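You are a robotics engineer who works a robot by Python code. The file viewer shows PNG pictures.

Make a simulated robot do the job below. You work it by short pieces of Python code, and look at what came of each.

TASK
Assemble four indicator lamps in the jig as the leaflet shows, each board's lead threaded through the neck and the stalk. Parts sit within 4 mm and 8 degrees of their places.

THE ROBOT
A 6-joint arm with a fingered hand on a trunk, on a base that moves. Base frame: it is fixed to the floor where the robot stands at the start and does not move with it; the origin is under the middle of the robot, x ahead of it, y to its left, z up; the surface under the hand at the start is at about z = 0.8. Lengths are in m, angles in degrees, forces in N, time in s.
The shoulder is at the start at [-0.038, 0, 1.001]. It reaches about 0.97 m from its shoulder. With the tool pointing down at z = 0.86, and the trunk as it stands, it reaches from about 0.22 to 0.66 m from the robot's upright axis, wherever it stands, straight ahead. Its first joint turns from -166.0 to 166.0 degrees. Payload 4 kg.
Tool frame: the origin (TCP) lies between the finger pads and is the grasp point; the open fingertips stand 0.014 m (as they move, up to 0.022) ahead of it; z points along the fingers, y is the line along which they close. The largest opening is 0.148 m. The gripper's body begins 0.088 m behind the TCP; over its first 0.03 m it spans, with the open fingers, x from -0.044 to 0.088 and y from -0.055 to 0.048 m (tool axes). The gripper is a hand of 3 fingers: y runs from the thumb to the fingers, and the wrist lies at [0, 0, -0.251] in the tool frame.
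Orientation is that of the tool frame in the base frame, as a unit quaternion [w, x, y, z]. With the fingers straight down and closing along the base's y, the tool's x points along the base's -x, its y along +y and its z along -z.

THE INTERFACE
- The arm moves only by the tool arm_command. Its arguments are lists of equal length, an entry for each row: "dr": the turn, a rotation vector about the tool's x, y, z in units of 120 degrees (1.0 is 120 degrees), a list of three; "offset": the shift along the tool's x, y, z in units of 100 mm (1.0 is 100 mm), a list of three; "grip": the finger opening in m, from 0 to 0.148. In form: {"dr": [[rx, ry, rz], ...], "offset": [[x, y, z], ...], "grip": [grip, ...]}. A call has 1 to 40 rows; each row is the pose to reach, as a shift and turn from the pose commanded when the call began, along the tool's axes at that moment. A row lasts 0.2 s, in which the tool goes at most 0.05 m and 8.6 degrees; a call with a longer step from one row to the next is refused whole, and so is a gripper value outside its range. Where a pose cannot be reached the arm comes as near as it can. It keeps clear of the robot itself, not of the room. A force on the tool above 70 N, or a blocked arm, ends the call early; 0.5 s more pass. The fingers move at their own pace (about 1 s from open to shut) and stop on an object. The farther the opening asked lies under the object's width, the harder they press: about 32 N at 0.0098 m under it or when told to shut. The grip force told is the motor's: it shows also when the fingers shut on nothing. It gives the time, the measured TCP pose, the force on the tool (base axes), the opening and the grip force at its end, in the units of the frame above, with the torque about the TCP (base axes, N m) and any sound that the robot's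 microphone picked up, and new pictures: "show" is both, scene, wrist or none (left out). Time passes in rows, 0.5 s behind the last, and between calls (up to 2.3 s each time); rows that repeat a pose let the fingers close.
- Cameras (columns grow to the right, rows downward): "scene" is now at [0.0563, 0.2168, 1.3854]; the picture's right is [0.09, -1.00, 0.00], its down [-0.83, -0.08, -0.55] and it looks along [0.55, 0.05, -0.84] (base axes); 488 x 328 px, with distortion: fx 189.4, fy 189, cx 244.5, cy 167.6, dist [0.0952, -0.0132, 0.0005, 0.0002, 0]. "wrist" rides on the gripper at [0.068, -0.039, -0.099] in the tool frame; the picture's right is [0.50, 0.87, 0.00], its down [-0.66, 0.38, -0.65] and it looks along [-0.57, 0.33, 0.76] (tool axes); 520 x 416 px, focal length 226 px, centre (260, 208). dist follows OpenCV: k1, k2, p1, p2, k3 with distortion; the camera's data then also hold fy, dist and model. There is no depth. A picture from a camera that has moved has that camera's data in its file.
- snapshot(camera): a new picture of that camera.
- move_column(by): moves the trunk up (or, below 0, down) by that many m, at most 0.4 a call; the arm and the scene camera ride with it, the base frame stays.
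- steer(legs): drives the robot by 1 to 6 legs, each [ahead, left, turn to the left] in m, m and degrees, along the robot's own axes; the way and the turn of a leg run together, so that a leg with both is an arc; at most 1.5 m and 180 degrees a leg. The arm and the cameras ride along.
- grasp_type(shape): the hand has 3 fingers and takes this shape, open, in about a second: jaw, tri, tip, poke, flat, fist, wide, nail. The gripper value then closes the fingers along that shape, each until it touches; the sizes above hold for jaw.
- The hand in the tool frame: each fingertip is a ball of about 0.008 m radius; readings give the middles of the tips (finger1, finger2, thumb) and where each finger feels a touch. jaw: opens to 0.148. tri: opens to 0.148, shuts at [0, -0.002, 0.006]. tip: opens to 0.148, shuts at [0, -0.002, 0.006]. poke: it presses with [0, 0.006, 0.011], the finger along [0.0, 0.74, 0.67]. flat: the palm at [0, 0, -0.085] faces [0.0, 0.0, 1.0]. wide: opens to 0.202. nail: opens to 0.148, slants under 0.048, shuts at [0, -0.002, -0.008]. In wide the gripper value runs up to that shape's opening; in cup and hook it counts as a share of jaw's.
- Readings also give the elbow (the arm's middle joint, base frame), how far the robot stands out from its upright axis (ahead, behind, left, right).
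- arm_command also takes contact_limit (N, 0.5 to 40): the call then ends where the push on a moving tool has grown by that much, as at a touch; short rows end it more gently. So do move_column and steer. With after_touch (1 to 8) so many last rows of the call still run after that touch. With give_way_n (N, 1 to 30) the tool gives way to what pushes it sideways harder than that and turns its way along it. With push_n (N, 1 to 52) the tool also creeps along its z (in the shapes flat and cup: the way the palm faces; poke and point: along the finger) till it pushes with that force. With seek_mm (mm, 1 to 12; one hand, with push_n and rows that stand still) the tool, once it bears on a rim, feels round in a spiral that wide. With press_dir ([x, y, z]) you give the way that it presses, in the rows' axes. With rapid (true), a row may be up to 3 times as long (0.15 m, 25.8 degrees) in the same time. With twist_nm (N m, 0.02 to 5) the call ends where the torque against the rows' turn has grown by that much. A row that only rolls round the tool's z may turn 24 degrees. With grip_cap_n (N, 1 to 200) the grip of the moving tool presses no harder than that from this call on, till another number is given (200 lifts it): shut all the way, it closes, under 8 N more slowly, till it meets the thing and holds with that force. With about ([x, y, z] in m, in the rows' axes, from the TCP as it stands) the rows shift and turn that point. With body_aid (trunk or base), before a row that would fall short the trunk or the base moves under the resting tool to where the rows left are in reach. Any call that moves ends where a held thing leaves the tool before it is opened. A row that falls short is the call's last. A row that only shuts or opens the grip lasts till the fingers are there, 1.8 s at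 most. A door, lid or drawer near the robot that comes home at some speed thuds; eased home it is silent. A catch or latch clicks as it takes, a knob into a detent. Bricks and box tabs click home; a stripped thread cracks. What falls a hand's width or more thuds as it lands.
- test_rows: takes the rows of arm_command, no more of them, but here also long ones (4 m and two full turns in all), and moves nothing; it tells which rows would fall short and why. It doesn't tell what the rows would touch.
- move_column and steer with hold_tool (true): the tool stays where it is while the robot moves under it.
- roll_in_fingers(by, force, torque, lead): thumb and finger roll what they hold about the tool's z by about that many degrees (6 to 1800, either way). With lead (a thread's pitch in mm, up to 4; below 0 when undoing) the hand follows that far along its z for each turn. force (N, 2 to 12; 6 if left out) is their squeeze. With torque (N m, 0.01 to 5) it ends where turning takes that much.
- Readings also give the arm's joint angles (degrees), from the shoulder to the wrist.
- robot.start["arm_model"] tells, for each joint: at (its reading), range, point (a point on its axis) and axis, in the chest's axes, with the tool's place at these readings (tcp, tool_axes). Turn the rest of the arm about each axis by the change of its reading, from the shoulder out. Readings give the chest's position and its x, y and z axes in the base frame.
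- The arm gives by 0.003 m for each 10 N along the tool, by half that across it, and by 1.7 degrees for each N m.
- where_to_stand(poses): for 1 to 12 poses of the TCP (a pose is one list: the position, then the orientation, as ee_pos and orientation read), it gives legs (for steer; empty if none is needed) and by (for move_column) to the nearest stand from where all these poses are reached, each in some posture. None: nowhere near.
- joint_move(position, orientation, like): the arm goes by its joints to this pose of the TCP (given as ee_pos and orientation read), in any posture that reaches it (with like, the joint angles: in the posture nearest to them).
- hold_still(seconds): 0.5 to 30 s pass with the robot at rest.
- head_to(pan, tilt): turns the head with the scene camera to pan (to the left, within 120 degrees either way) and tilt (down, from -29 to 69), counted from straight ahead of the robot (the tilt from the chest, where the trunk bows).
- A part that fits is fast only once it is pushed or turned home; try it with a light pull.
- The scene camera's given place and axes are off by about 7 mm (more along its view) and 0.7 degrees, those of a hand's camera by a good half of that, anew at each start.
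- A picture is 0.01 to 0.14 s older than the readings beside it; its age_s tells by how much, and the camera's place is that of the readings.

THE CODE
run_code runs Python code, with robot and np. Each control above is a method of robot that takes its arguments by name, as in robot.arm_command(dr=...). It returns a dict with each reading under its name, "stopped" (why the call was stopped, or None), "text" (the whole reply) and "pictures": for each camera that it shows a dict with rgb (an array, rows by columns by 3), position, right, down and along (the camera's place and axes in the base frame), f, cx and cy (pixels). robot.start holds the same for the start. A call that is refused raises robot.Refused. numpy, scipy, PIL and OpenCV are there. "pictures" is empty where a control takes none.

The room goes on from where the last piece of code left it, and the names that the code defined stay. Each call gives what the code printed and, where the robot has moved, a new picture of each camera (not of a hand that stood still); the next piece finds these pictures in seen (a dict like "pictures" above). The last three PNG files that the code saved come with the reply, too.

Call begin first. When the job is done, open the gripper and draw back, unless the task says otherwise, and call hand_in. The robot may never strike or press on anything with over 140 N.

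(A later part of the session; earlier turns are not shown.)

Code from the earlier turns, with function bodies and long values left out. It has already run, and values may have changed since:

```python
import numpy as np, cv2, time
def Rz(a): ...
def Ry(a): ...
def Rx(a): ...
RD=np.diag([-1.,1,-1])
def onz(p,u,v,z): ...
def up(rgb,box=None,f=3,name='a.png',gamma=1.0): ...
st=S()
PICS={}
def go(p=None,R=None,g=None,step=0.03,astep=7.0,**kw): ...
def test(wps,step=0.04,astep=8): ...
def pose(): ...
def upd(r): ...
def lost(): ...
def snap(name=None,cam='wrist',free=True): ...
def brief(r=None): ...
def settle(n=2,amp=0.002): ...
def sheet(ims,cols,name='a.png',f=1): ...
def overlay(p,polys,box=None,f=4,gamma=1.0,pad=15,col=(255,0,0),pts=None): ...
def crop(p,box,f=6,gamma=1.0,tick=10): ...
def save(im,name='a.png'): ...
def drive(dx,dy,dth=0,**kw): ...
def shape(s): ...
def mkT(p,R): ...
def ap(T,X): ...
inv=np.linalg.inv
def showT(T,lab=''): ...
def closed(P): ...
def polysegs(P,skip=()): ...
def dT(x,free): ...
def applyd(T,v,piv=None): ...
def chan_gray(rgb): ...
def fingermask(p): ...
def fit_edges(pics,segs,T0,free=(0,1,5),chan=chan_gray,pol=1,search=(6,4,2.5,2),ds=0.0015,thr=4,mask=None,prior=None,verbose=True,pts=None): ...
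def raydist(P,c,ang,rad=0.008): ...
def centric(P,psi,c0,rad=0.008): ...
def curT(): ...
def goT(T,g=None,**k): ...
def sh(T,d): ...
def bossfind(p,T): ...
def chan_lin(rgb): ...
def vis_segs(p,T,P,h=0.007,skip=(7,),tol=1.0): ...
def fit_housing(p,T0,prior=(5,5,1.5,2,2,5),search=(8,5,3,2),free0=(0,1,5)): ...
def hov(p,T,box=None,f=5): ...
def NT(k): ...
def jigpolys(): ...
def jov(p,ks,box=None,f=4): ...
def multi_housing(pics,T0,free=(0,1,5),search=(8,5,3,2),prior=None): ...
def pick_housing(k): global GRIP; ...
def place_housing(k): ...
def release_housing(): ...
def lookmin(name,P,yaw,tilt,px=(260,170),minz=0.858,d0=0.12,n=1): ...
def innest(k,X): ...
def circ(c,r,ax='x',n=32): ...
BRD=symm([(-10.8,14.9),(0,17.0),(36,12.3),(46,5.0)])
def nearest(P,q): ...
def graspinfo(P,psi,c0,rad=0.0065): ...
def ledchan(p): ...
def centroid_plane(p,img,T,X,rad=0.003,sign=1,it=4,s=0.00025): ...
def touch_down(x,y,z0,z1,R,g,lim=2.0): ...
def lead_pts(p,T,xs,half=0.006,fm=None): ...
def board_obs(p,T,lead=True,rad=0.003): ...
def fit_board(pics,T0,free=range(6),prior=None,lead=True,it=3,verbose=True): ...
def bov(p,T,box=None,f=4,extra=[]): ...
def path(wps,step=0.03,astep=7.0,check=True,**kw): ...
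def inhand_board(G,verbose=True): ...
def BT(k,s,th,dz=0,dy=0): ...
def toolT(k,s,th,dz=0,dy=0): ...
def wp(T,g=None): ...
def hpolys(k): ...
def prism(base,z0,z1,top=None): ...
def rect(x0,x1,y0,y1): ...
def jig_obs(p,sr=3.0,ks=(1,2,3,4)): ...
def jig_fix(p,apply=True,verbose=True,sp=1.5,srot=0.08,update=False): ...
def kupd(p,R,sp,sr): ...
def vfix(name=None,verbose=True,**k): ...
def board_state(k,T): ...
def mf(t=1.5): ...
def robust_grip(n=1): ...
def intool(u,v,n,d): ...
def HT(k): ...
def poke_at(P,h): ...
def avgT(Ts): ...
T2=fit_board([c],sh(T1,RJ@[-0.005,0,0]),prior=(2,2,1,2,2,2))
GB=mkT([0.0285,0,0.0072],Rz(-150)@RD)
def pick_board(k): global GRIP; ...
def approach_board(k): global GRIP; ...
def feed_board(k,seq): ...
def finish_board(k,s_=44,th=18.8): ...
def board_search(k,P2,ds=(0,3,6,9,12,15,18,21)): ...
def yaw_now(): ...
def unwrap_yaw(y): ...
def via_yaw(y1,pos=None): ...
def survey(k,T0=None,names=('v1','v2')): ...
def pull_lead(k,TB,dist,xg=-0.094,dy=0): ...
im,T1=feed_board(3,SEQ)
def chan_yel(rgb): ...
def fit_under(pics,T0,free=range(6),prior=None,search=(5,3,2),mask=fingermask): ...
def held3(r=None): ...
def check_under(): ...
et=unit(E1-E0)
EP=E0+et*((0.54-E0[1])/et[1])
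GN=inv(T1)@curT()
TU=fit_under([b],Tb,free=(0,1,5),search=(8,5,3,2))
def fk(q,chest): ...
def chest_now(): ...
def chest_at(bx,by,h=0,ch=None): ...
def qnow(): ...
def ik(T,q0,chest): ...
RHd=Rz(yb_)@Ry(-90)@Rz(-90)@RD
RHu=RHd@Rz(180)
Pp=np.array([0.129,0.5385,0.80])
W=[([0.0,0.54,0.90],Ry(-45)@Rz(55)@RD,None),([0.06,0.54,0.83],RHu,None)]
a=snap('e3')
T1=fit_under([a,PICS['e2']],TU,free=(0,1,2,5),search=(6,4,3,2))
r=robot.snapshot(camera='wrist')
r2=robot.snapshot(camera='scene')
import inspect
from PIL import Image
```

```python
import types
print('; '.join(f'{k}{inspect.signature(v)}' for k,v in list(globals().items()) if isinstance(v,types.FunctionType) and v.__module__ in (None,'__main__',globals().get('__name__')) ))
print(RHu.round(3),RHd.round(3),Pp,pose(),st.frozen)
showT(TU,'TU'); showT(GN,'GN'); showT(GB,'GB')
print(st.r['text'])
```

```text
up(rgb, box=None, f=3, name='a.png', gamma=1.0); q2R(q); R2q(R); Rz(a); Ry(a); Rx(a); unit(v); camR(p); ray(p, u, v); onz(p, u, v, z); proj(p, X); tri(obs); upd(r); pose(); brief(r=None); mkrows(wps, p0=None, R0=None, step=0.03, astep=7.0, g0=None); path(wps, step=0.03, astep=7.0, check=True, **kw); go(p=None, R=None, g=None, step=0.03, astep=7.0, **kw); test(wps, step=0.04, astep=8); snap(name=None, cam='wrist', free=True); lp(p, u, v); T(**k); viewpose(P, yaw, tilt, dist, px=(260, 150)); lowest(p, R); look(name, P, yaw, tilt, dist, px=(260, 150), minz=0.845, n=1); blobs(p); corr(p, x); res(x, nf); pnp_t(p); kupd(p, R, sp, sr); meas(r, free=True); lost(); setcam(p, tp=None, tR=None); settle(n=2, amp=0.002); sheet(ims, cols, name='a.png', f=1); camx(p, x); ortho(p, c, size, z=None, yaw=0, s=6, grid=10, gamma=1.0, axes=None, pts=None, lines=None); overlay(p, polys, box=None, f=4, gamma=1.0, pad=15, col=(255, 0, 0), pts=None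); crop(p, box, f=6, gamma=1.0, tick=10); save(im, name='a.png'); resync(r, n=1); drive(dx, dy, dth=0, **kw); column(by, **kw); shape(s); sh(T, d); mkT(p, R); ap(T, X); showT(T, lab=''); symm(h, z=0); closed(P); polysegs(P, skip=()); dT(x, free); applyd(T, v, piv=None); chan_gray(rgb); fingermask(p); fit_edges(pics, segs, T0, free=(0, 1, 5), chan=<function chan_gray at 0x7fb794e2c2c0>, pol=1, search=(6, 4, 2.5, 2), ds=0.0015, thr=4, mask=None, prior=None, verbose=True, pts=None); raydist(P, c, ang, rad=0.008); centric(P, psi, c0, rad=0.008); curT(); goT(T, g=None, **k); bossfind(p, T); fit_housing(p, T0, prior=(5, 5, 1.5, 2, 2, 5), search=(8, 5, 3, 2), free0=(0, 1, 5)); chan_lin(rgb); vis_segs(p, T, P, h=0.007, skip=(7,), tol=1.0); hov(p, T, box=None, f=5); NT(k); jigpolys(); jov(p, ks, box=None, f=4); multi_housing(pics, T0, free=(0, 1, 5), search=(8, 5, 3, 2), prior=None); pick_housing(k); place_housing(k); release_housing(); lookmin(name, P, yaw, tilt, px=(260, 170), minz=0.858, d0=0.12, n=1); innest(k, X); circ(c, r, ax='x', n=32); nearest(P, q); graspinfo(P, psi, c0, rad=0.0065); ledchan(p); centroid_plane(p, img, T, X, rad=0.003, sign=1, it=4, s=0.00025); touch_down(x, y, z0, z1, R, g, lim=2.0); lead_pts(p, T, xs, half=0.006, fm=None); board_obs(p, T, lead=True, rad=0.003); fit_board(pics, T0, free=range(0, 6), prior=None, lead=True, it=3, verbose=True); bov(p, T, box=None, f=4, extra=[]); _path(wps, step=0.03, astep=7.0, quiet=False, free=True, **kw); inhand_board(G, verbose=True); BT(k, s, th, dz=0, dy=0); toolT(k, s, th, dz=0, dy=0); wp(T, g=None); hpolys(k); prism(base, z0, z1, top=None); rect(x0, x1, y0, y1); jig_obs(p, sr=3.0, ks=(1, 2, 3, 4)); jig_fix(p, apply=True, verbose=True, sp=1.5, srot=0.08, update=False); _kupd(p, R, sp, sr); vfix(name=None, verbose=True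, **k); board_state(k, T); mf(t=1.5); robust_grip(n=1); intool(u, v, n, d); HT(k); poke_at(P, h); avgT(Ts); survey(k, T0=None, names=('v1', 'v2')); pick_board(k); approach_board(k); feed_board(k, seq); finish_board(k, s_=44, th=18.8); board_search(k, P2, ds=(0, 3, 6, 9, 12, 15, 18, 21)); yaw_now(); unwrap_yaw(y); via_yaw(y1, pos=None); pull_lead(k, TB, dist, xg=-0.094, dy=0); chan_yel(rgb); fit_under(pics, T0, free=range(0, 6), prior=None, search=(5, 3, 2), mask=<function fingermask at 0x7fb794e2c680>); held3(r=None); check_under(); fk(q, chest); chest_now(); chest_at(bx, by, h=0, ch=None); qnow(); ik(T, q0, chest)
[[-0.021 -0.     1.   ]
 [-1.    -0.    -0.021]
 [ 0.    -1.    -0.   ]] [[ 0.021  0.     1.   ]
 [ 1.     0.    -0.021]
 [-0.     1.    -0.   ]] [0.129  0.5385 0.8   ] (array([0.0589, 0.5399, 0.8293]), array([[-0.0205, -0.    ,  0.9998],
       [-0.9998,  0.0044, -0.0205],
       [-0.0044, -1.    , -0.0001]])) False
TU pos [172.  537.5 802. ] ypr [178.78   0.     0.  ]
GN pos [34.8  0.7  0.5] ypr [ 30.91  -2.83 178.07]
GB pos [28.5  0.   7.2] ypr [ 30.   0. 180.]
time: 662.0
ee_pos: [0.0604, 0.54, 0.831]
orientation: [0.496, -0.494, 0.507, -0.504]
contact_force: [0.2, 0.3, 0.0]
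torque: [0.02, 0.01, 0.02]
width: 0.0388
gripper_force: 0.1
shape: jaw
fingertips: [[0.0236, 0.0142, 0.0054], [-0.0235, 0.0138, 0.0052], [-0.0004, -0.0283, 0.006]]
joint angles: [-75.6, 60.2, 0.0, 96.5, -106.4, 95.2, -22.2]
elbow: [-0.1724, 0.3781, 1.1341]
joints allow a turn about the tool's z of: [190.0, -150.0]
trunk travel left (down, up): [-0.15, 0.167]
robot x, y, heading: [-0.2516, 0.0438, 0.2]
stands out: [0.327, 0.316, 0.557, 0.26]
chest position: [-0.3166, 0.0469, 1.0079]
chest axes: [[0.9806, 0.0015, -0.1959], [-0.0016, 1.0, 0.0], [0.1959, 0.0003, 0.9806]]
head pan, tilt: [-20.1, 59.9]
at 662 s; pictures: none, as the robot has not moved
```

```python
go(np.array([0.098,0.5385,0.801]),RHu,0.04,step=0.015)
snap(); settle(1)
a=snap('e1')
T2=fit_under([a],TU,free=(0,1,5),search=(6,4,2.5))
showT(T2,'T2'); 
im=overlay(a,[ap(T2,closed(BRD))],box=(220,80,360,240),f=6)
save(im)
```

```text
t 663.2 est [0.098  0.5388 0.8013] ee [0.0982, 0.5398, 0.8026] F [-0.1, -0.6, -0.1] w 0.0388 gf 0.1 stop: None
Traceback (most recent call last):
  File "code95", line 4, in <module>
    T2=fit_under([a],TU,free=(0,1,5),search=(6,4,2.5))
  File "code76", line 5, in fit_under
    def fit_under(pics,T0,free=range(6),prior=None,search=(5,3,2),mask=fingermask): return fit_edges(pics,polysegs(BRD),T0,free=free,chan=chan_yel,search=search,thr=8,mask=mask,prior=prior)
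                                                                                           ~~~~~~~~~^^^^^^^^^^^^^^^^^^^^^^^^^^^^^^^^^^^^^^^^^^^^^^^^^^^^^^^^^^^^^^^^^^^^^^^^^^^^^^^^^^^^^^^^^
ValueError: need at least one array to concatenate
at 664 s; pictures: scene, wrist
```

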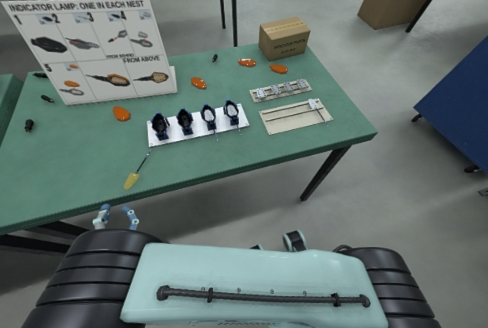

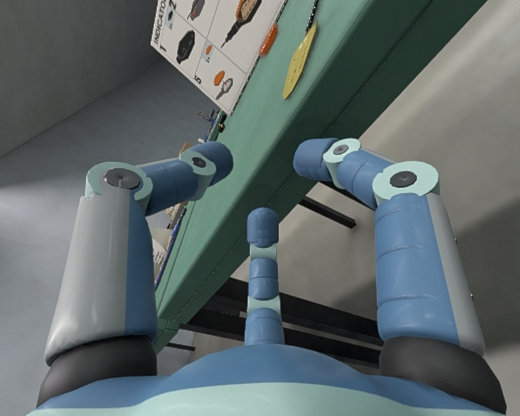

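```python
s0=r2['pictures']['scene']; s1=seen['scene']; w0=r['pictures']['wrist']
print(st.r['text'])
for s_ in (s0,s1): print(s_['position'])
ims=[overlay(s_,[ap(TU,closed(BRD))],box=(70,140,190,240),f=6) for s_ in (s0,s1)]
w0=dict(w0)
ims2=[overlay(w_,[ap(TU,closed(BRD))],box=(200,0,380,250),f=4) for w_ in (w0,a)]
sheet(ims,2,'a.png'); sheet(ims2,2,'b.png')
```

```text
time: 664.3
ee_pos: [0.0984, 0.5398, 0.8016]
orientation: [-0.493, 0.496, -0.505, 0.506]
contact_force: [0.3, 0.0, 0.0]
torque: [0.01, -0.01, 0.03]
width: 0.0388
gripper_force: 0.0
shape: jaw
fingertips: [[0.0236, 0.0142, 0.0054], [-0.0235, 0.0138, 0.0052], [-0.0004, -0.0283, 0.006]]
joint angles: [-70.9, 63.6, 0.0, 92.5, -110.6, 93.1, -22.6]
elbow: [-0.1494, 0.3786, 1.1075]
joints allow a turn about the tool's z of: [190.0, -150.0]
trunk travel left (down, up): [-0.15, 0.167]
robot x, y, heading: [-0.2516, 0.0438, 0.2]
stands out: [0.367, 0.316, 0.556, 0.26]
chest position: [-0.3166, 0.047, 1.0079]
chest axes: [[0.9806, 0.0015, -0.1959], [-0.0016, 1.0, -0.0001], [0.1959, 0.0004, 0.9806]]
head pan, tilt: [-20.1, 59.9]
[-0.2015  0.2324  1.3817]
[-0.2015  0.2325  1.3816]
at 664 s; pictures: a.png, b.png
```

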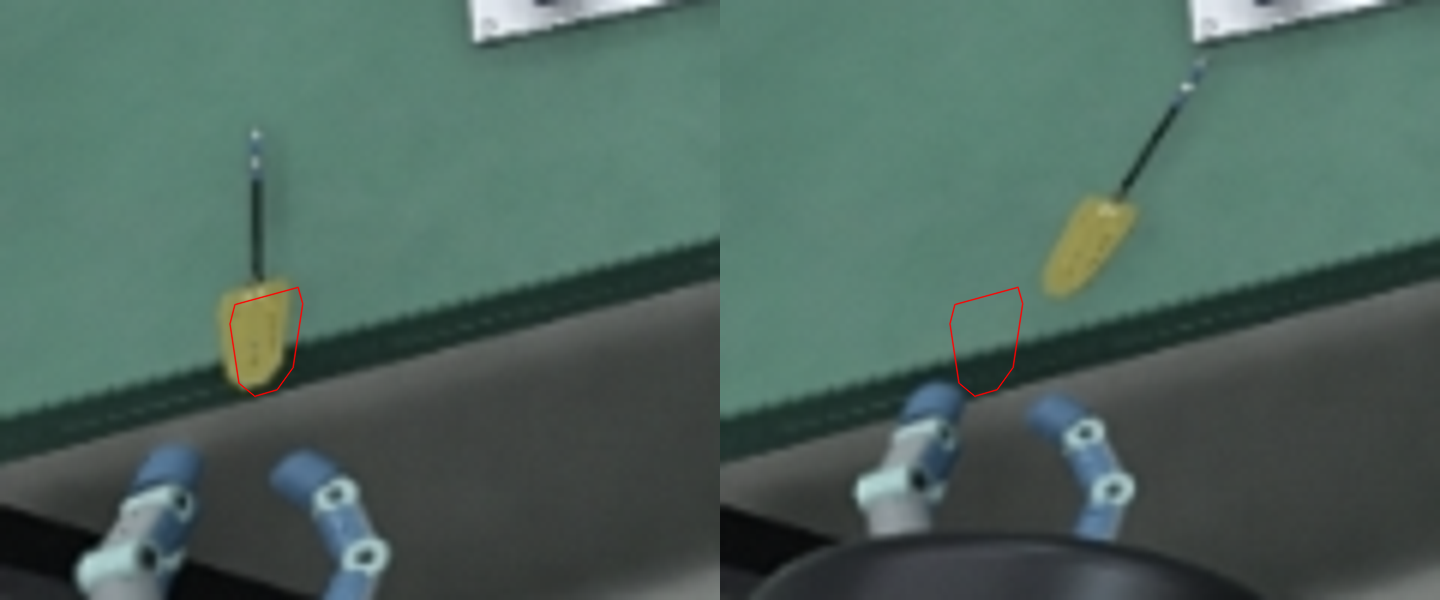

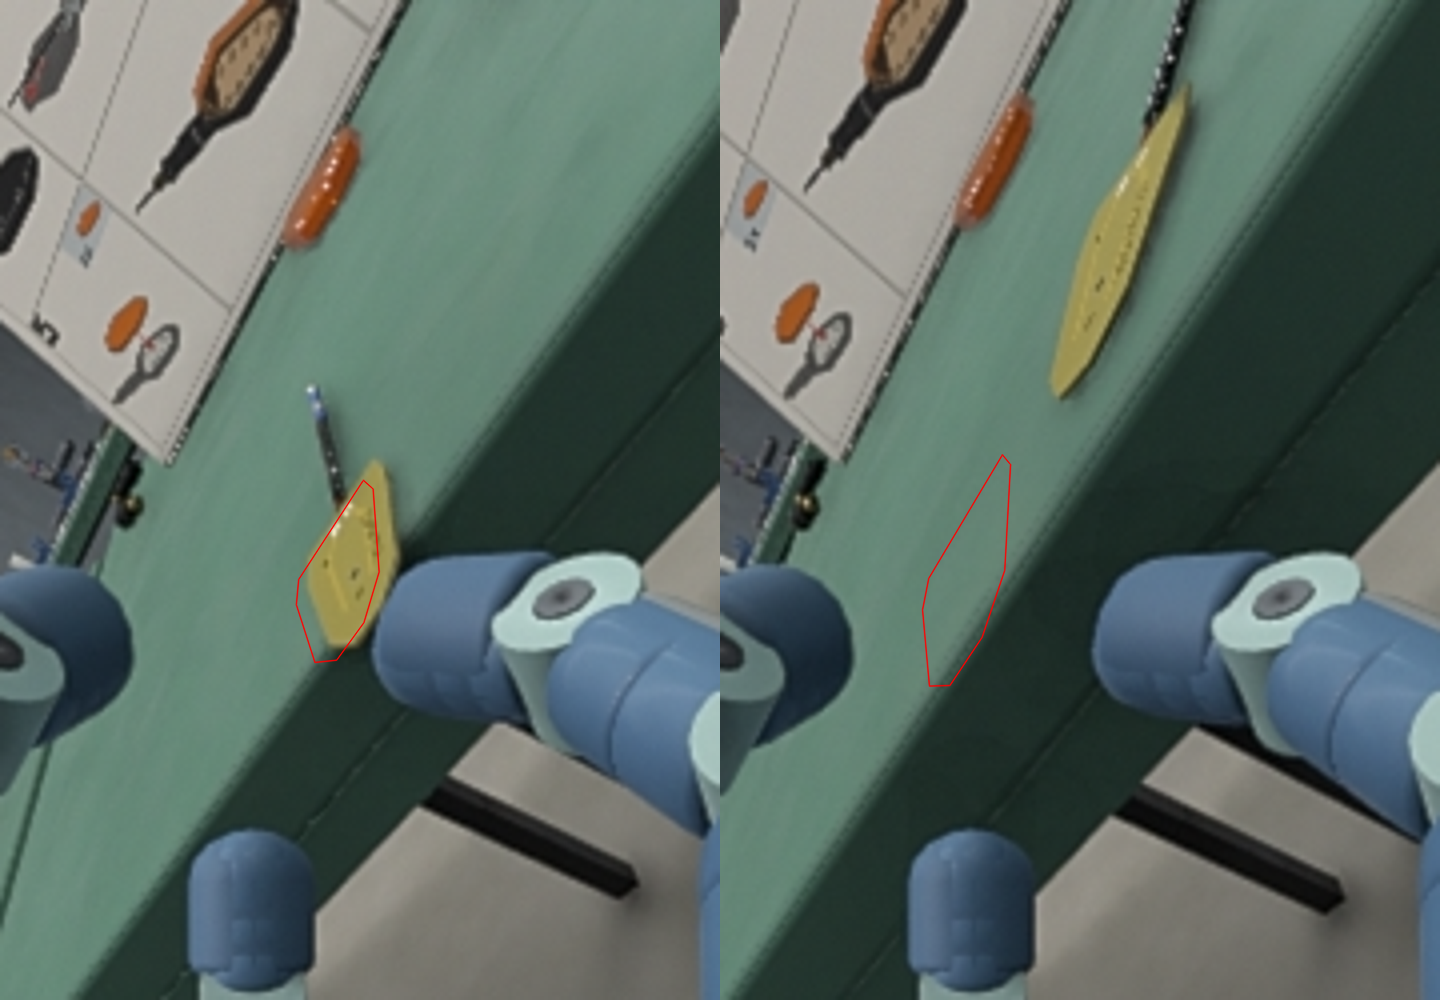

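```python
d=np.abs(cv2.GaussianBlur(s0['rgb'].astype(np.float32),(0,0),1)-cv2.GaussianBlur(s1['rgb'].astype(np.float32),(0,0),1)).max(2)
save(np.array(up(np.repeat(np.clip(d*4,0,255).astype(np.uint8)[...,None],3,2),None,2,None)),'a.png')
for s_,pts in ((s0,[(70+250/6,140+388/6),(70+256/6,140+130/6)]),(s1,[(70+(1055-720)/6,140+296/6),(70+(1203-720)/6,140+62/6)])):
    print([onz(s_,u,v,0.802).round(4) for u,v in pts])
go(np.array([0.06,0.54,0.88]),RHu,0.04,step=0.02)
robot.hold_still(seconds=2)
a=snap('e2'); save(crop(a,(150,0,420,260),f=4,tick=20),'b.png')
```

```text
[array([0.1295, 0.5443, 0.802 ]), array([0.2923, 0.5385, 0.802 ])]
[array([0.1682, 0.5037, 0.802 ]), array([0.2996, 0.4152, 0.802 ])]
t 665.8 est [0.0602 0.5397 0.8798] ee [0.0608, 0.5388, 0.8792] F [-0.5, 0.3, 1.4] w 0.0388 gf 0.3 stop: None
at 668 s; pictures: scene, wrist, a.png, b.png
```

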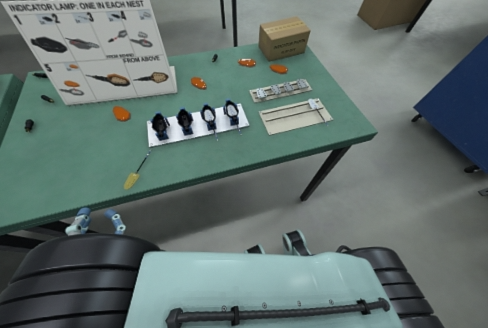

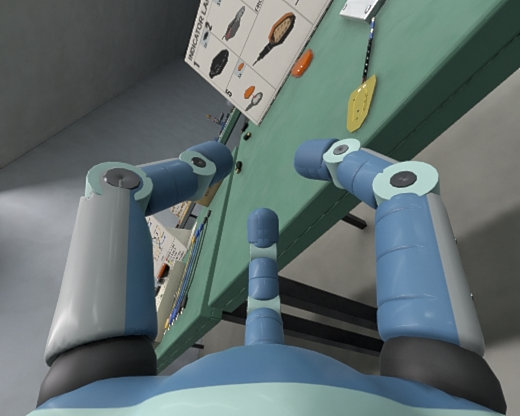

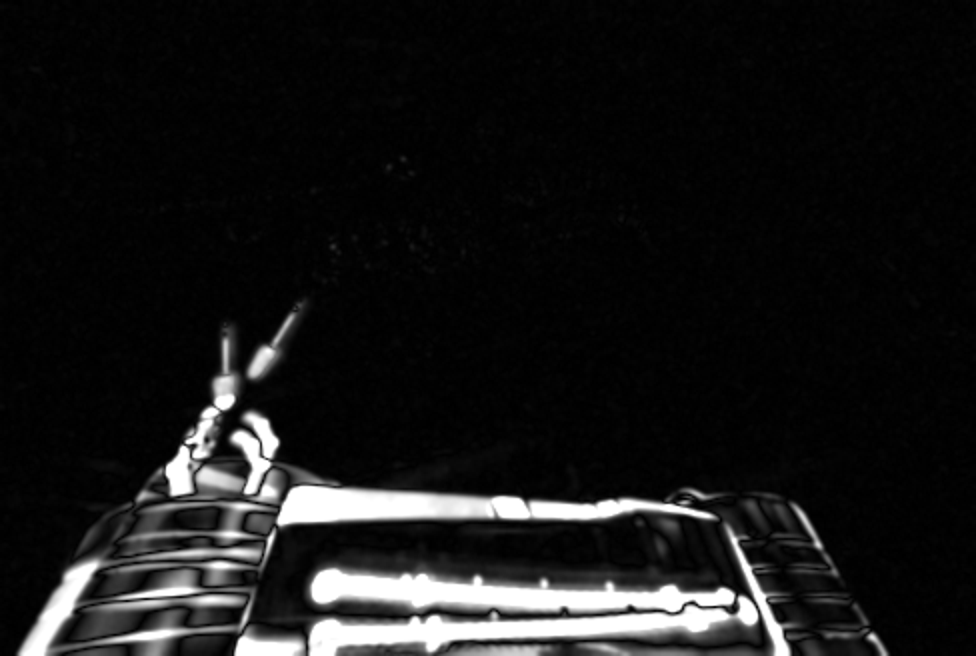

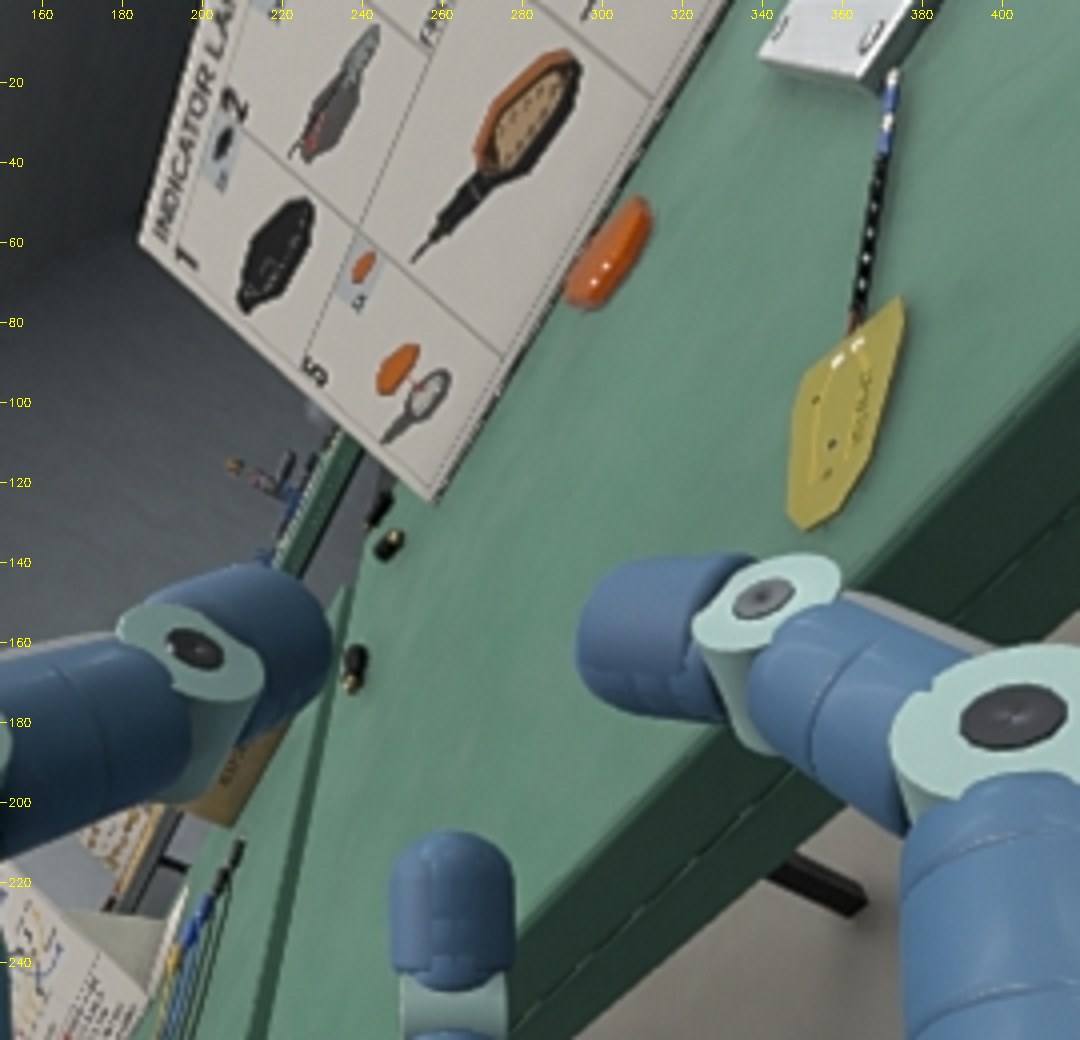

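```python
a=PICS['e2']
tip=onz(a,150+797/4,525/4,0.8024); le=onz(a,150+893/4,72/4,0.802); print(tip,le)
hd=np.degrees(np.arctan2(*(tip-le)[1::-1])); print(hd)
T0=mkT(tip-Rz(hd)@[0.046,0,0],Rz(hd)); T0[2,3]=0.8024
T2=fit_under([a],T0,free=(0,1,5),search=(5,3,2)); showT(T2,'T2')
Rn=T2[:3,:3]@Rz(30)@Rx(180); pn=ap(T2,[0.031,0,0.06])
pn=np.ravel(pn)
wps=[(np.array([0.08,0.53,0.93]),RHu,0.044),(np.array([0.16,0.50,0.93]),Rz(60)@RD,0.044),(pn+[0,0,0.03],Rn,0.044),(pn,Rn,0.044)]
print(test(wps))
```

```text
[0.1707 0.506  0.8024] [0.3022 0.4109 0.802 ]
144.12252963774003
fit d [-4.51 -3.04  2.39] n 86 med 0.13 inl 0.81
T2 pos [203.4 476.  802.4] ypr [146.52   0.     0.  ]
every row is in reach
fingertips at the last pose, as now bent (base frame): [[0.155, 0.508, 0.857], [0.203, 0.505, 0.857], [0.176, 0.465, 0.857]]
at 668 s; pictures: scene, wrist
```

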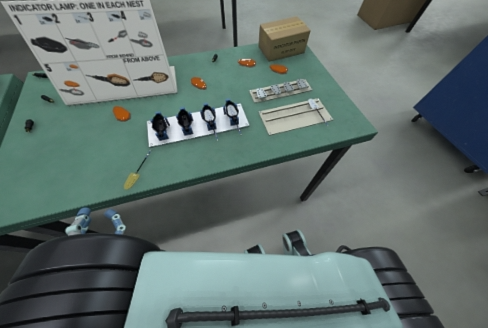

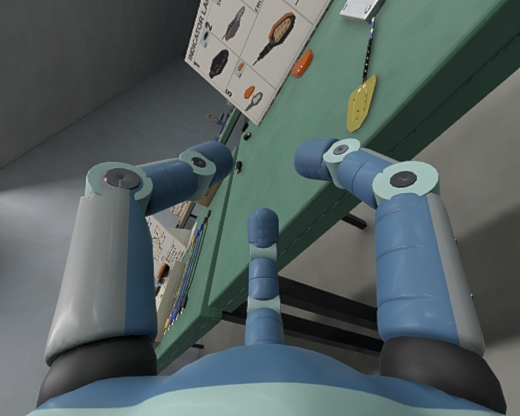

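```python
path(wps)
shape('nail')
go(None,None,0.044)
snap(); settle(1); a=snap('e3')
T3=fit_under([a],T2,free=(0,1,5),search=(6,4,2.5)); showT(T3,'T3')
print(st.r['fingertips'],st.r['width'])
save(overlay(a,[ap(T3,closed(BRD))],box=(150,80,380,300),f=4))
```

```text
t 673.6 est [0.1768 0.4938 0.8624] ee [0.1766, 0.494, 0.8624] F [-0.3, -0.4, 0.5] w 0.0428 gf 0.1 stop: None
t 674.5 est [0.1768 0.4938 0.8624] ee [0.1765, 0.4937, 0.8622] F [-0.5, -0.2, 0.1] w 0.1451 gf 0.0 stop: None
   tips [[0.0702, 0.0407, 0.008], [-0.0698, 0.0403, 0.007], [0.0004, -0.0812, 0.0078]]
t 677.2 est [0.1768 0.4938 0.8624] ee [0.1765, 0.4937, 0.8622] F [-0.7, 0.0, 0.0] w 0.0456 gf 0.1 stop: None
   > mean force: [-0.18, 0.04, 0.11]
fit d [-1.62 -0.92 -0.35] n 69 med 0.25 inl 1.0
T3 pos [201.8 475.1 802.4] ypr [146.17   0.     0.  ]
[[0.026, 0.0145, -0.0076], [-0.026, 0.0151, -0.0081], [-0.0001, -0.0297, -0.008]] 0.0428
at 678 s; pictures: scene, wrist, a.png
```

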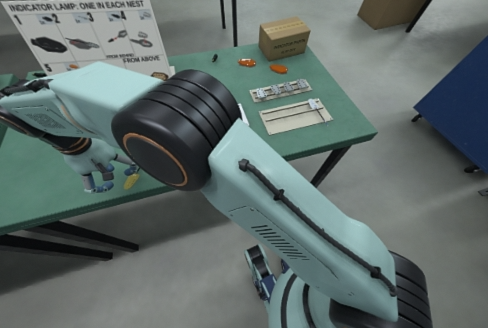

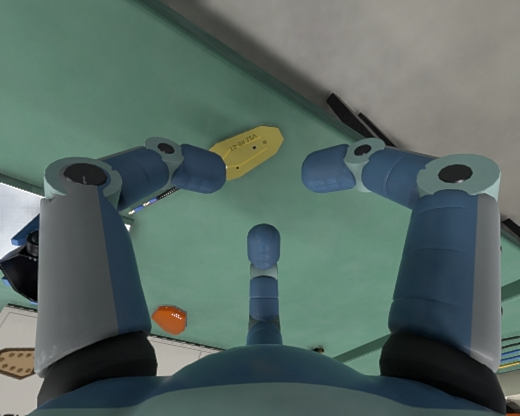

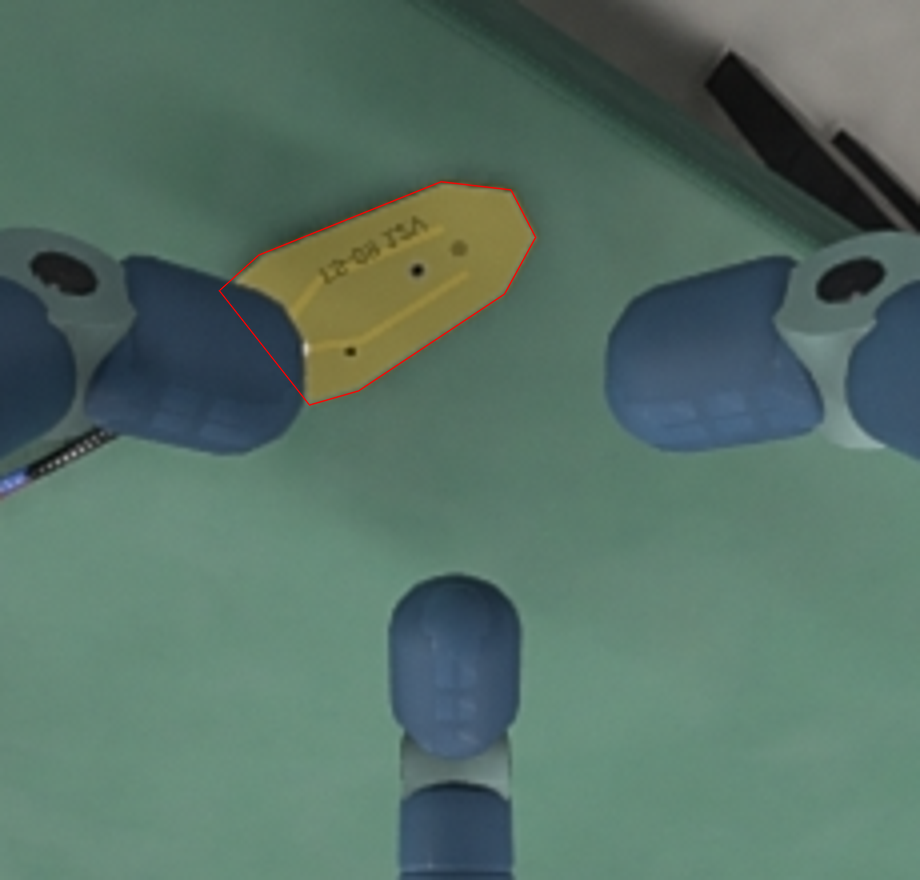

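```python
def nail_pick(TB,x0=0.031,g=0.044,zt=0.800):
    Rn=Rz(np.degrees(np.arctan2(TB[1,0],TB[0,0]))+30)@Rx(180); pn=np.ravel(ap(TB,[x0,0,0])); pn[2]=zt+0.012
    go(pn,Rn,g,step=0.015,quiet=True); snap()
    pn[2]=zt+0.004; go(pn,Rn,g,step=0.004,contact_limit=3)
    z=[[0,0,0]]
    r=robot.arm_command(dr=z*6,offset=z*6,grip=[g]*6,push_n=3); lost(); upd(r); brief(r)
    return r
def nail_close():
    z=[[0,0,0]]
    r=robot.arm_command(dr=z*8,offset=z*8,grip=[0]*8,push_n=3,grip_cap_n=5); st.grip=0; lost(); upd(r); brief(r); print(r['fingertips'],r.get('touch')); return r
r=nail_pick(T3)
print(r['fingertips'],r.get('touch'))
a=snap('e4'); save(overlay(a,[ap(T3,closed(BRD))],box=(130,100,400,320),f=4))
```

```text
t 680.3 est [0.1762 0.4923 0.8039] ee [0.1768, 0.492, 0.8034] F [0.1, 0.0, -0.4] w 0.0428 gf 0.0 stop: None
t 681.7 est [0.1782 0.4923 0.7995] ee [0.1782, 0.4923, 0.7994] F [-0.1, 0.6, 4.1] w 0.0428 gf 0.0 stop: None
   > mean force: [-0.21, 0.02, 0.38]
   > touch: [[0.0232, 0.0106, 0.0005], -, [0.0013, -0.0289, -0.0004]]
[[0.026, 0.0145, -0.0076], [-0.026, 0.0151, -0.0081], [-0.0001, -0.0297, -0.008]] [[0.0232, 0.0106, 0.0005], None, [0.0013, -0.0289, -0.0004]]
at 682 s; pictures: scene, wrist, a.png
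```

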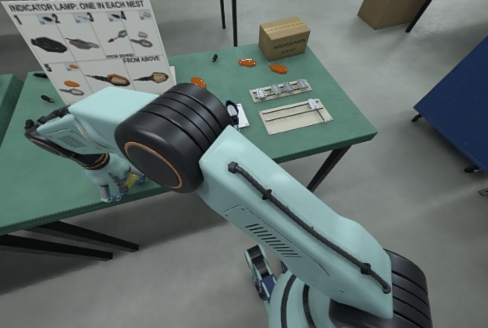

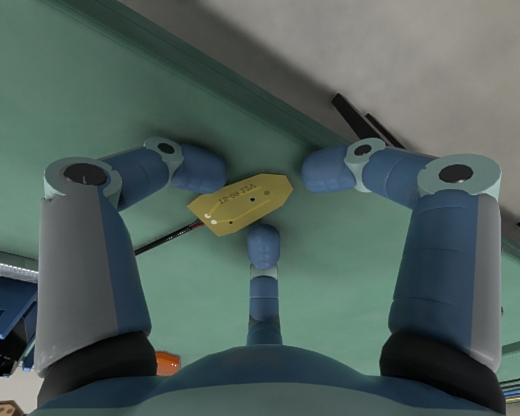

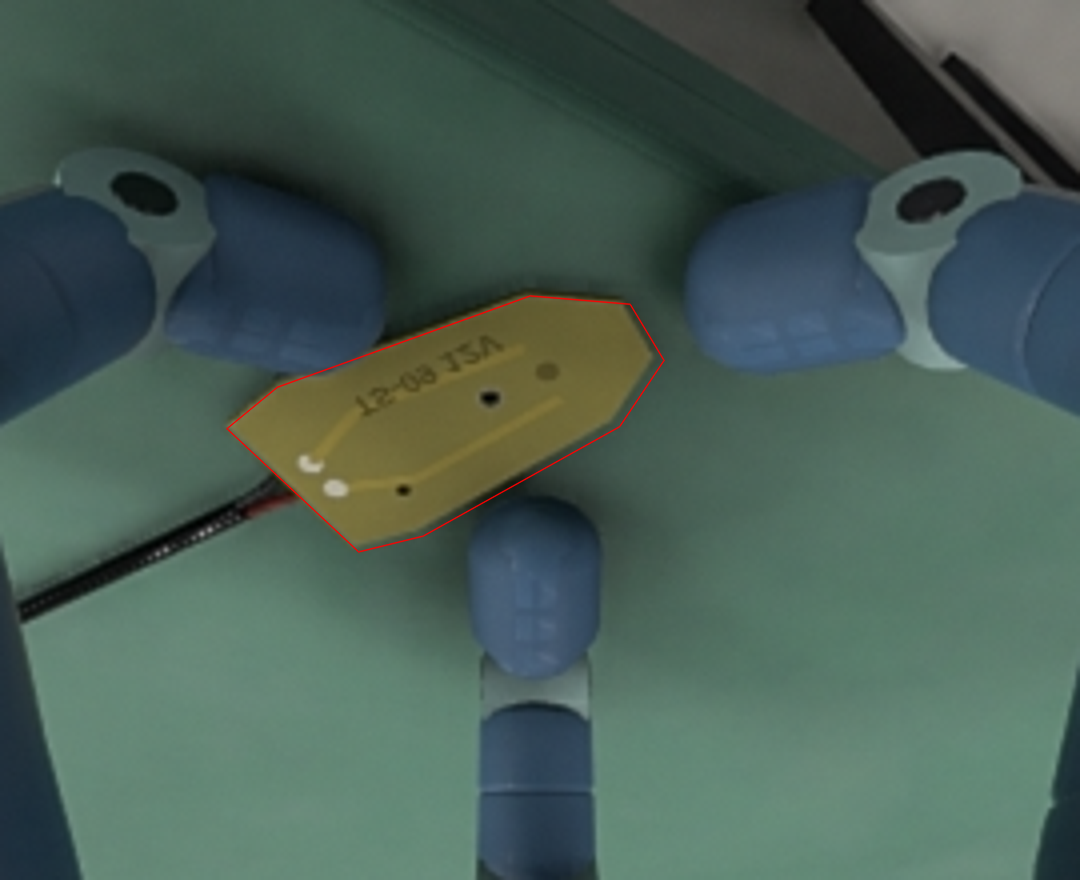

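```python
r=nail_close(); snap()
p,R=pose()
go(p+[0,0,0.016],R,0,step=0.006); print(st.r['fingertips'],st.r.get('touch'))
a,T4=check_under(); showT(T4,'T4')
save(overlay(a,[ap(T4,closed(BRD))],box=(130,100,400,320),f=4))
```

```text
t 683.5 est [0.1781 0.4919 0.7989] ee [0.1781, 0.4919, 0.7989] F [0.4, -0.5, 2.2] w 0.029 gf 4.9 stop: None
   > mean force: [-0.51, -0.24, 2.77]
   > touch: [[0.009, 0.0114, -0.0024], [-0.0177, 0.0061, -0.003], [-0.003, -0.0199, -0.0008]]
[[0.0168, 0.0096, -0.0084], [-0.0198, 0.0119, -0.0084], [0.0002, -0.0243, -0.0088]] [[0.009, 0.0114, -0.0024], [-0.0177, 0.0061, -0.003], [-0.003, -0.0199, -0.0008]]
t 684.6 est [0.1771 0.4915 0.8147] ee [0.1765, 0.4922, 0.8143] F [0.5, 0.6, -0.5] w 0.0286 gf 3.7 stop: None
   > touch: [[0.0097, 0.0095, -0.0018], [-0.0189, 0.0065, -0.0018], [-0.0047, -0.0191, -0.0009]]
[[0.0168, 0.0096, -0.0084], [-0.0196, 0.0103, -0.009], [-0.0003, -0.024, -0.008]] [[0.0097, 0.0095, -0.0018], [-0.0189, 0.0065, -0.0018], [-0.0047, -0.0191, -0.0009]]
fit d [-1.1   1.92 -0.58  1.76  2.01  1.7 ] n 62 med 0.1 inl 0.97
   tool in board pos [32.8  0.6 -0.6] ypr [ 29.18  -0.72 179.73]
T4 pos [204.2 473.8 815.5] ypr [146.42   0.96  -0.48]
at 685 s; pictures: scene, wrist, a.png
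```

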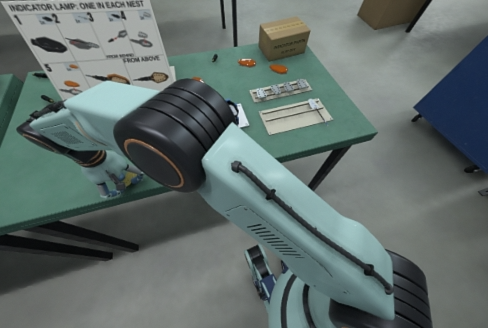

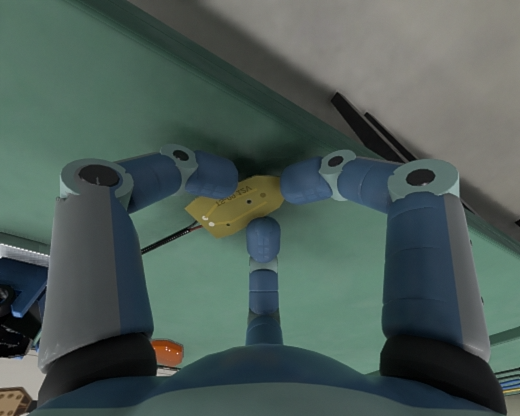

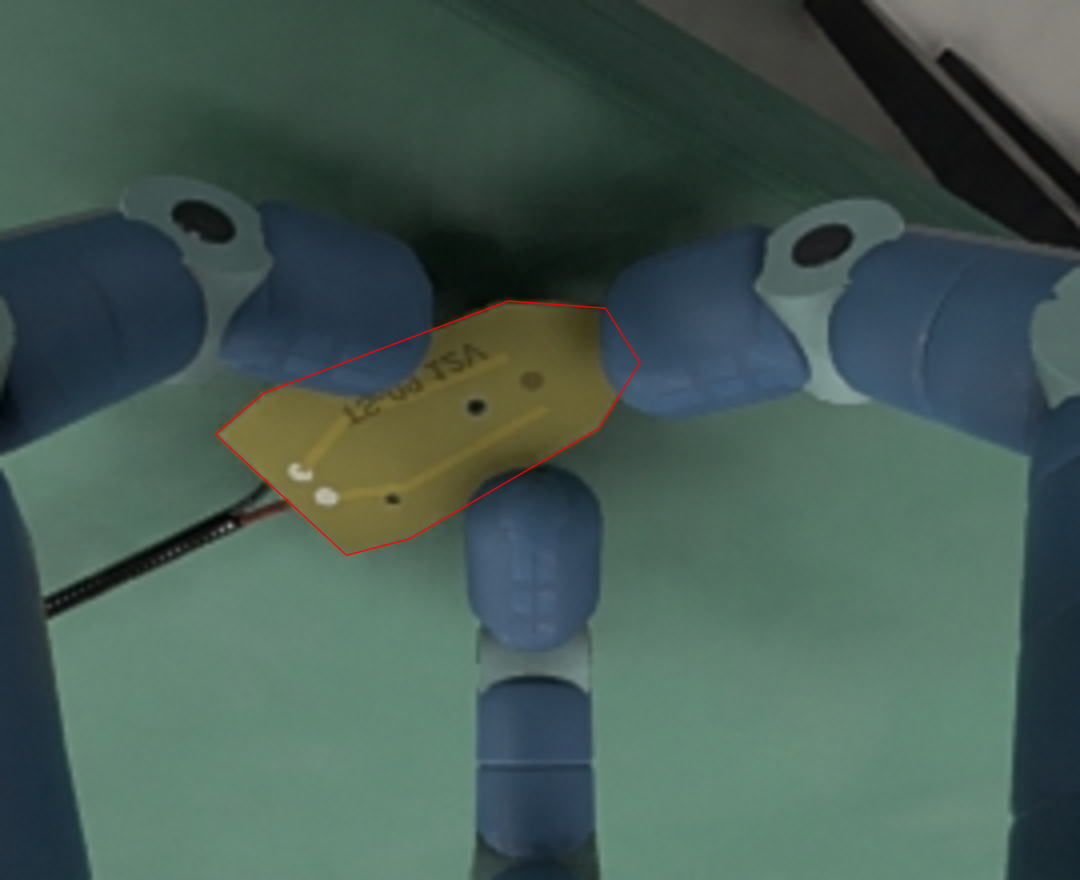

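```python
GN2=inv(T4)@curT()
Tt=mkT(np.array([0.1705,0.5374,0.8155]),Rz(177))
goT(Tt@GN2,0,step=0.012,astep=4)
print(held3())
a,T5=check_under(); showT(T5,'T5')
GN2=inv(T5)@curT()
Tt[2,3]=0.8045; goT(Tt@GN2,0,step=0.004,contact_limit=2)
Tt[2,3]=0.8020; goT(Tt@GN2,0,step=0.002,contact_limit=2)
a,T5=check_under(); showT(T5,'T5')
save(overlay(a,[ap(T5,closed(BRD))],box=(130,100,400,320),f=4))
```

```text
t 686.6 est [0.1376 0.5392 0.8144] ee [0.1373, 0.5405, 0.8135] F [-0.3, 0.1, 0.3] w 0.0286 gf 3.5 stop: None
   > touch: [[0.0094, 0.0117, -0.0015], [-0.0178, 0.0057, -0.0032], [-0.0048, -0.0189, -0.0012]]
True
fit d [-2.32  1.24  0.14  0.86  0.85  2.2 ] n 60 med 0.13 inl 0.98
   tool in board pos [32.4  0.5 -0.3] ypr [ 28.68  -2.49 179.28]
T5 pos [170.1 538.7 815.8] ypr [177.57   1.58  -0.37]
t 687.6 est [0.1384 0.5384 0.8043] ee [0.1395, 0.5375, 0.8046] F [0.3, -0.1, 0.8] w 0.0286 gf 3.0 stop: None
   > touch: [[0.0087, 0.0112, -0.0019], [-0.0183, 0.0059, -0.0028], [-0.0048, -0.0198, -0.0011]]
t 688.3 est [0.1381 0.5385 0.802 ] ee [0.1381, 0.5381, 0.8031] F [0.1, -0.4, -0.9] w 0.0286 gf 3.2 stop: None
   > touch: [[0.0088, 0.0114, -0.002], [-0.018, 0.0074, -0.0029], [-0.0052, -0.0192, -0.001]]
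fit d [-2.12  1.39  0.19  1.64  1.32  2.83] n 60 med 0.13 inl 0.98
   tool in board pos [32.6  0.3 -0.6] ypr [  28.     -2.36 -179.87]
T5 pos [170.9 537.4 802.3] ypr [177.71  -0.35  -0.67]
at 688 s; pictures: scene, wrist, a.png
```

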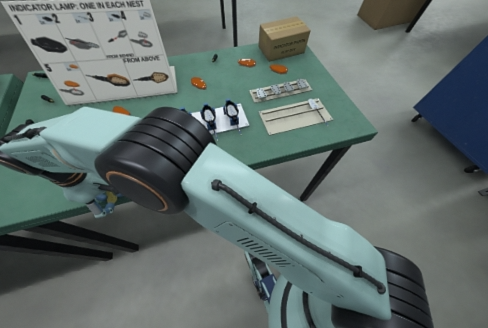

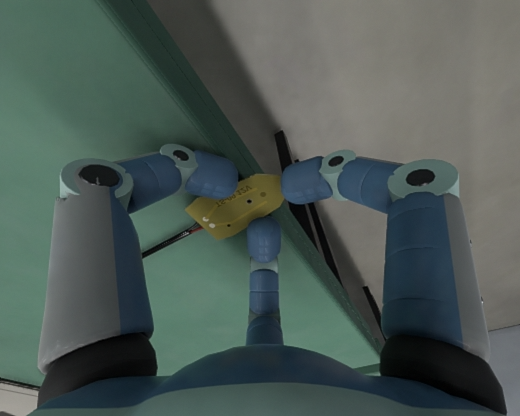

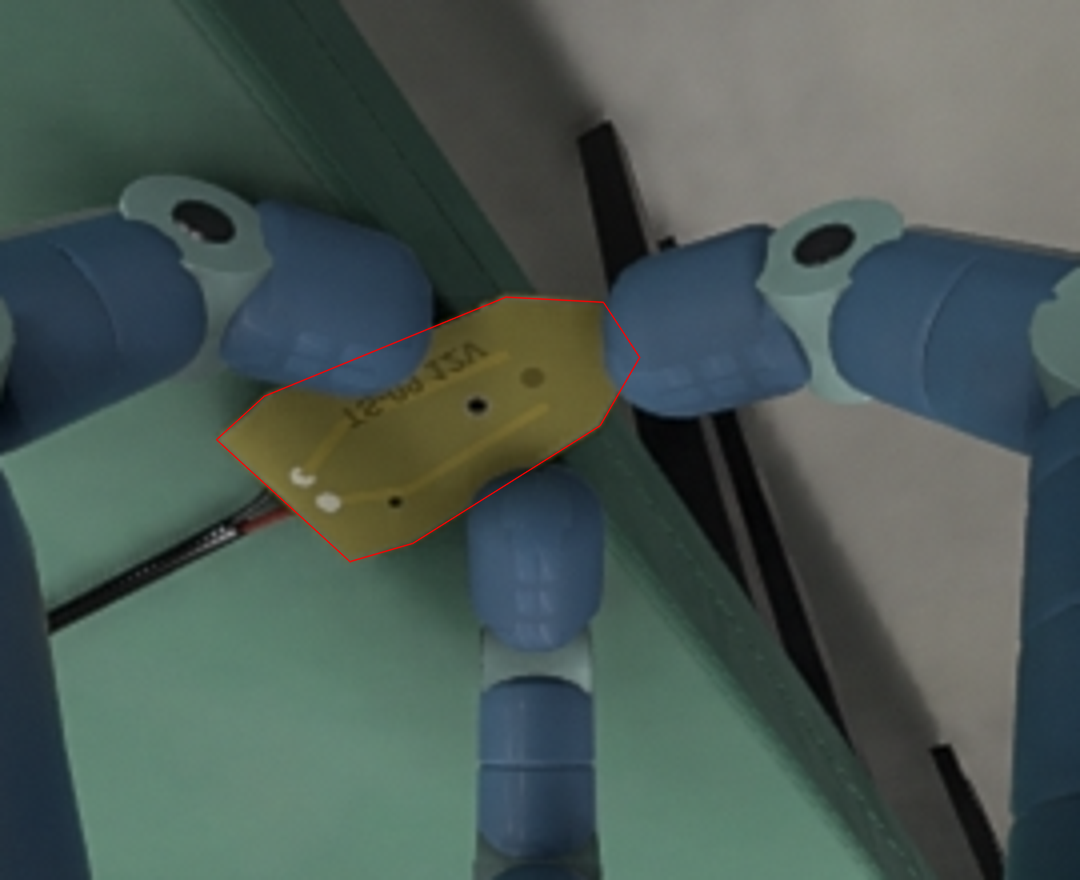

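```python
p,R=pose(); go(p-[0,0,0.001],R,0,quiet=True)
p,R=pose()
path([(p,R,0.030),(p,R,0.034),(p,R,0.039),(p,R,0.046),(p,R,0.046)])
go(p+[0,0,0.04],R,0.046,step=0.008)
snap(); settle(1); a=snap('e5')
T6=fit_under([a],mkT(np.r_[T5[:2,3],0.8024],Rz(177.5)),free=(0,1,5),search=(6,4,2.5)); showT(T6,'T6')
save(overlay(a,[ap(T6,closed(BRD))],box=(130,80,400,300),f=4))
wps=[(np.array([0.14,0.54,0.92]),R,0.046),(np.array([0.13,0.54,0.93]),Rz(60)@RD,0.046),(np.array([0.08,0.54,0.93]),RHu,0.046),(np.array([0.06,0.54,0.90]),RHu,0.046)]
path(wps)
shape('jaw'); go(None,None,0.04)
go(np.array([0.06,0.5385,0.81]),RHu,0.04,step=0.02)
snap(); settle(1); a=snap('e6')
T7=fit_under([a],T6,free=(0,1,5),search=(6,4,2.5)); showT(T7,'T7')
save(overlay(a,[ap(T6,closed(BRD))],box=(220,60,360,200),f=6),'b.png')
```

```text
t 690.8 est [0.1384 0.5386 0.8009] ee [0.1387, 0.5391, 0.8011] F [-0.4, 0.0, 0.4] w 0.0479 gf 0.1 stop: None
   > mean force: [-0.12, -0.19, 0.44]
   > touch: [-, [-0.0272, 0.0097, 0.0003], -]
t 692.2 est [0.1382 0.5386 0.8409] ee [0.1378, 0.5388, 0.841] F [1.1, -0.9, 0.4] w 0.0477 gf 0.0 stop: None
fit d [-0.41 -0.82  0.57] n 64 med 0.18 inl 1.0
T6 pos [170.5 536.5 802.4] ypr [178.07   0.     0.  ]
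t 698.4 est [0.0604 0.5397 0.9003] ee [0.0606, 0.5395, 0.9004] F [-0.1, 0.4, -0.8] w 0.0477 gf 0.0 stop: None
t 699.3 est [0.0604 0.5397 0.9003] ee [0.0607, 0.5396, 0.9004] F [0.9, 0.2, -0.3] w 0.1428 gf 0.1 stop: None
   tips [[0.0706, 0.0402, 0.0065], [-0.0703, 0.0408, 0.0062], [-0.0002, -0.0804, 0.0061]]
t 702.0 est [0.0604 0.5397 0.9003] ee [0.0607, 0.5396, 0.9004] F [-0.6, 0.0, -0.3] w 0.0395 gf 0.2 stop: None
   > mean force: [-0.09, -0.07, -0.03]
t 703.4 est [0.0597 0.5391 0.8103] ee [0.0593, 0.5397, 0.8107] F [0.7, -0.7, 0.2] w 0.0396 gf 0.0 stop: None
fit d [-2.16  0.38  1.33] n 87 med 0.28 inl 0.76
T7 pos [168.3 536.9 802.4] ypr [179.39   0.     0.  ]
at 704 s; pictures: scene, wrist, a.png, b.png
```

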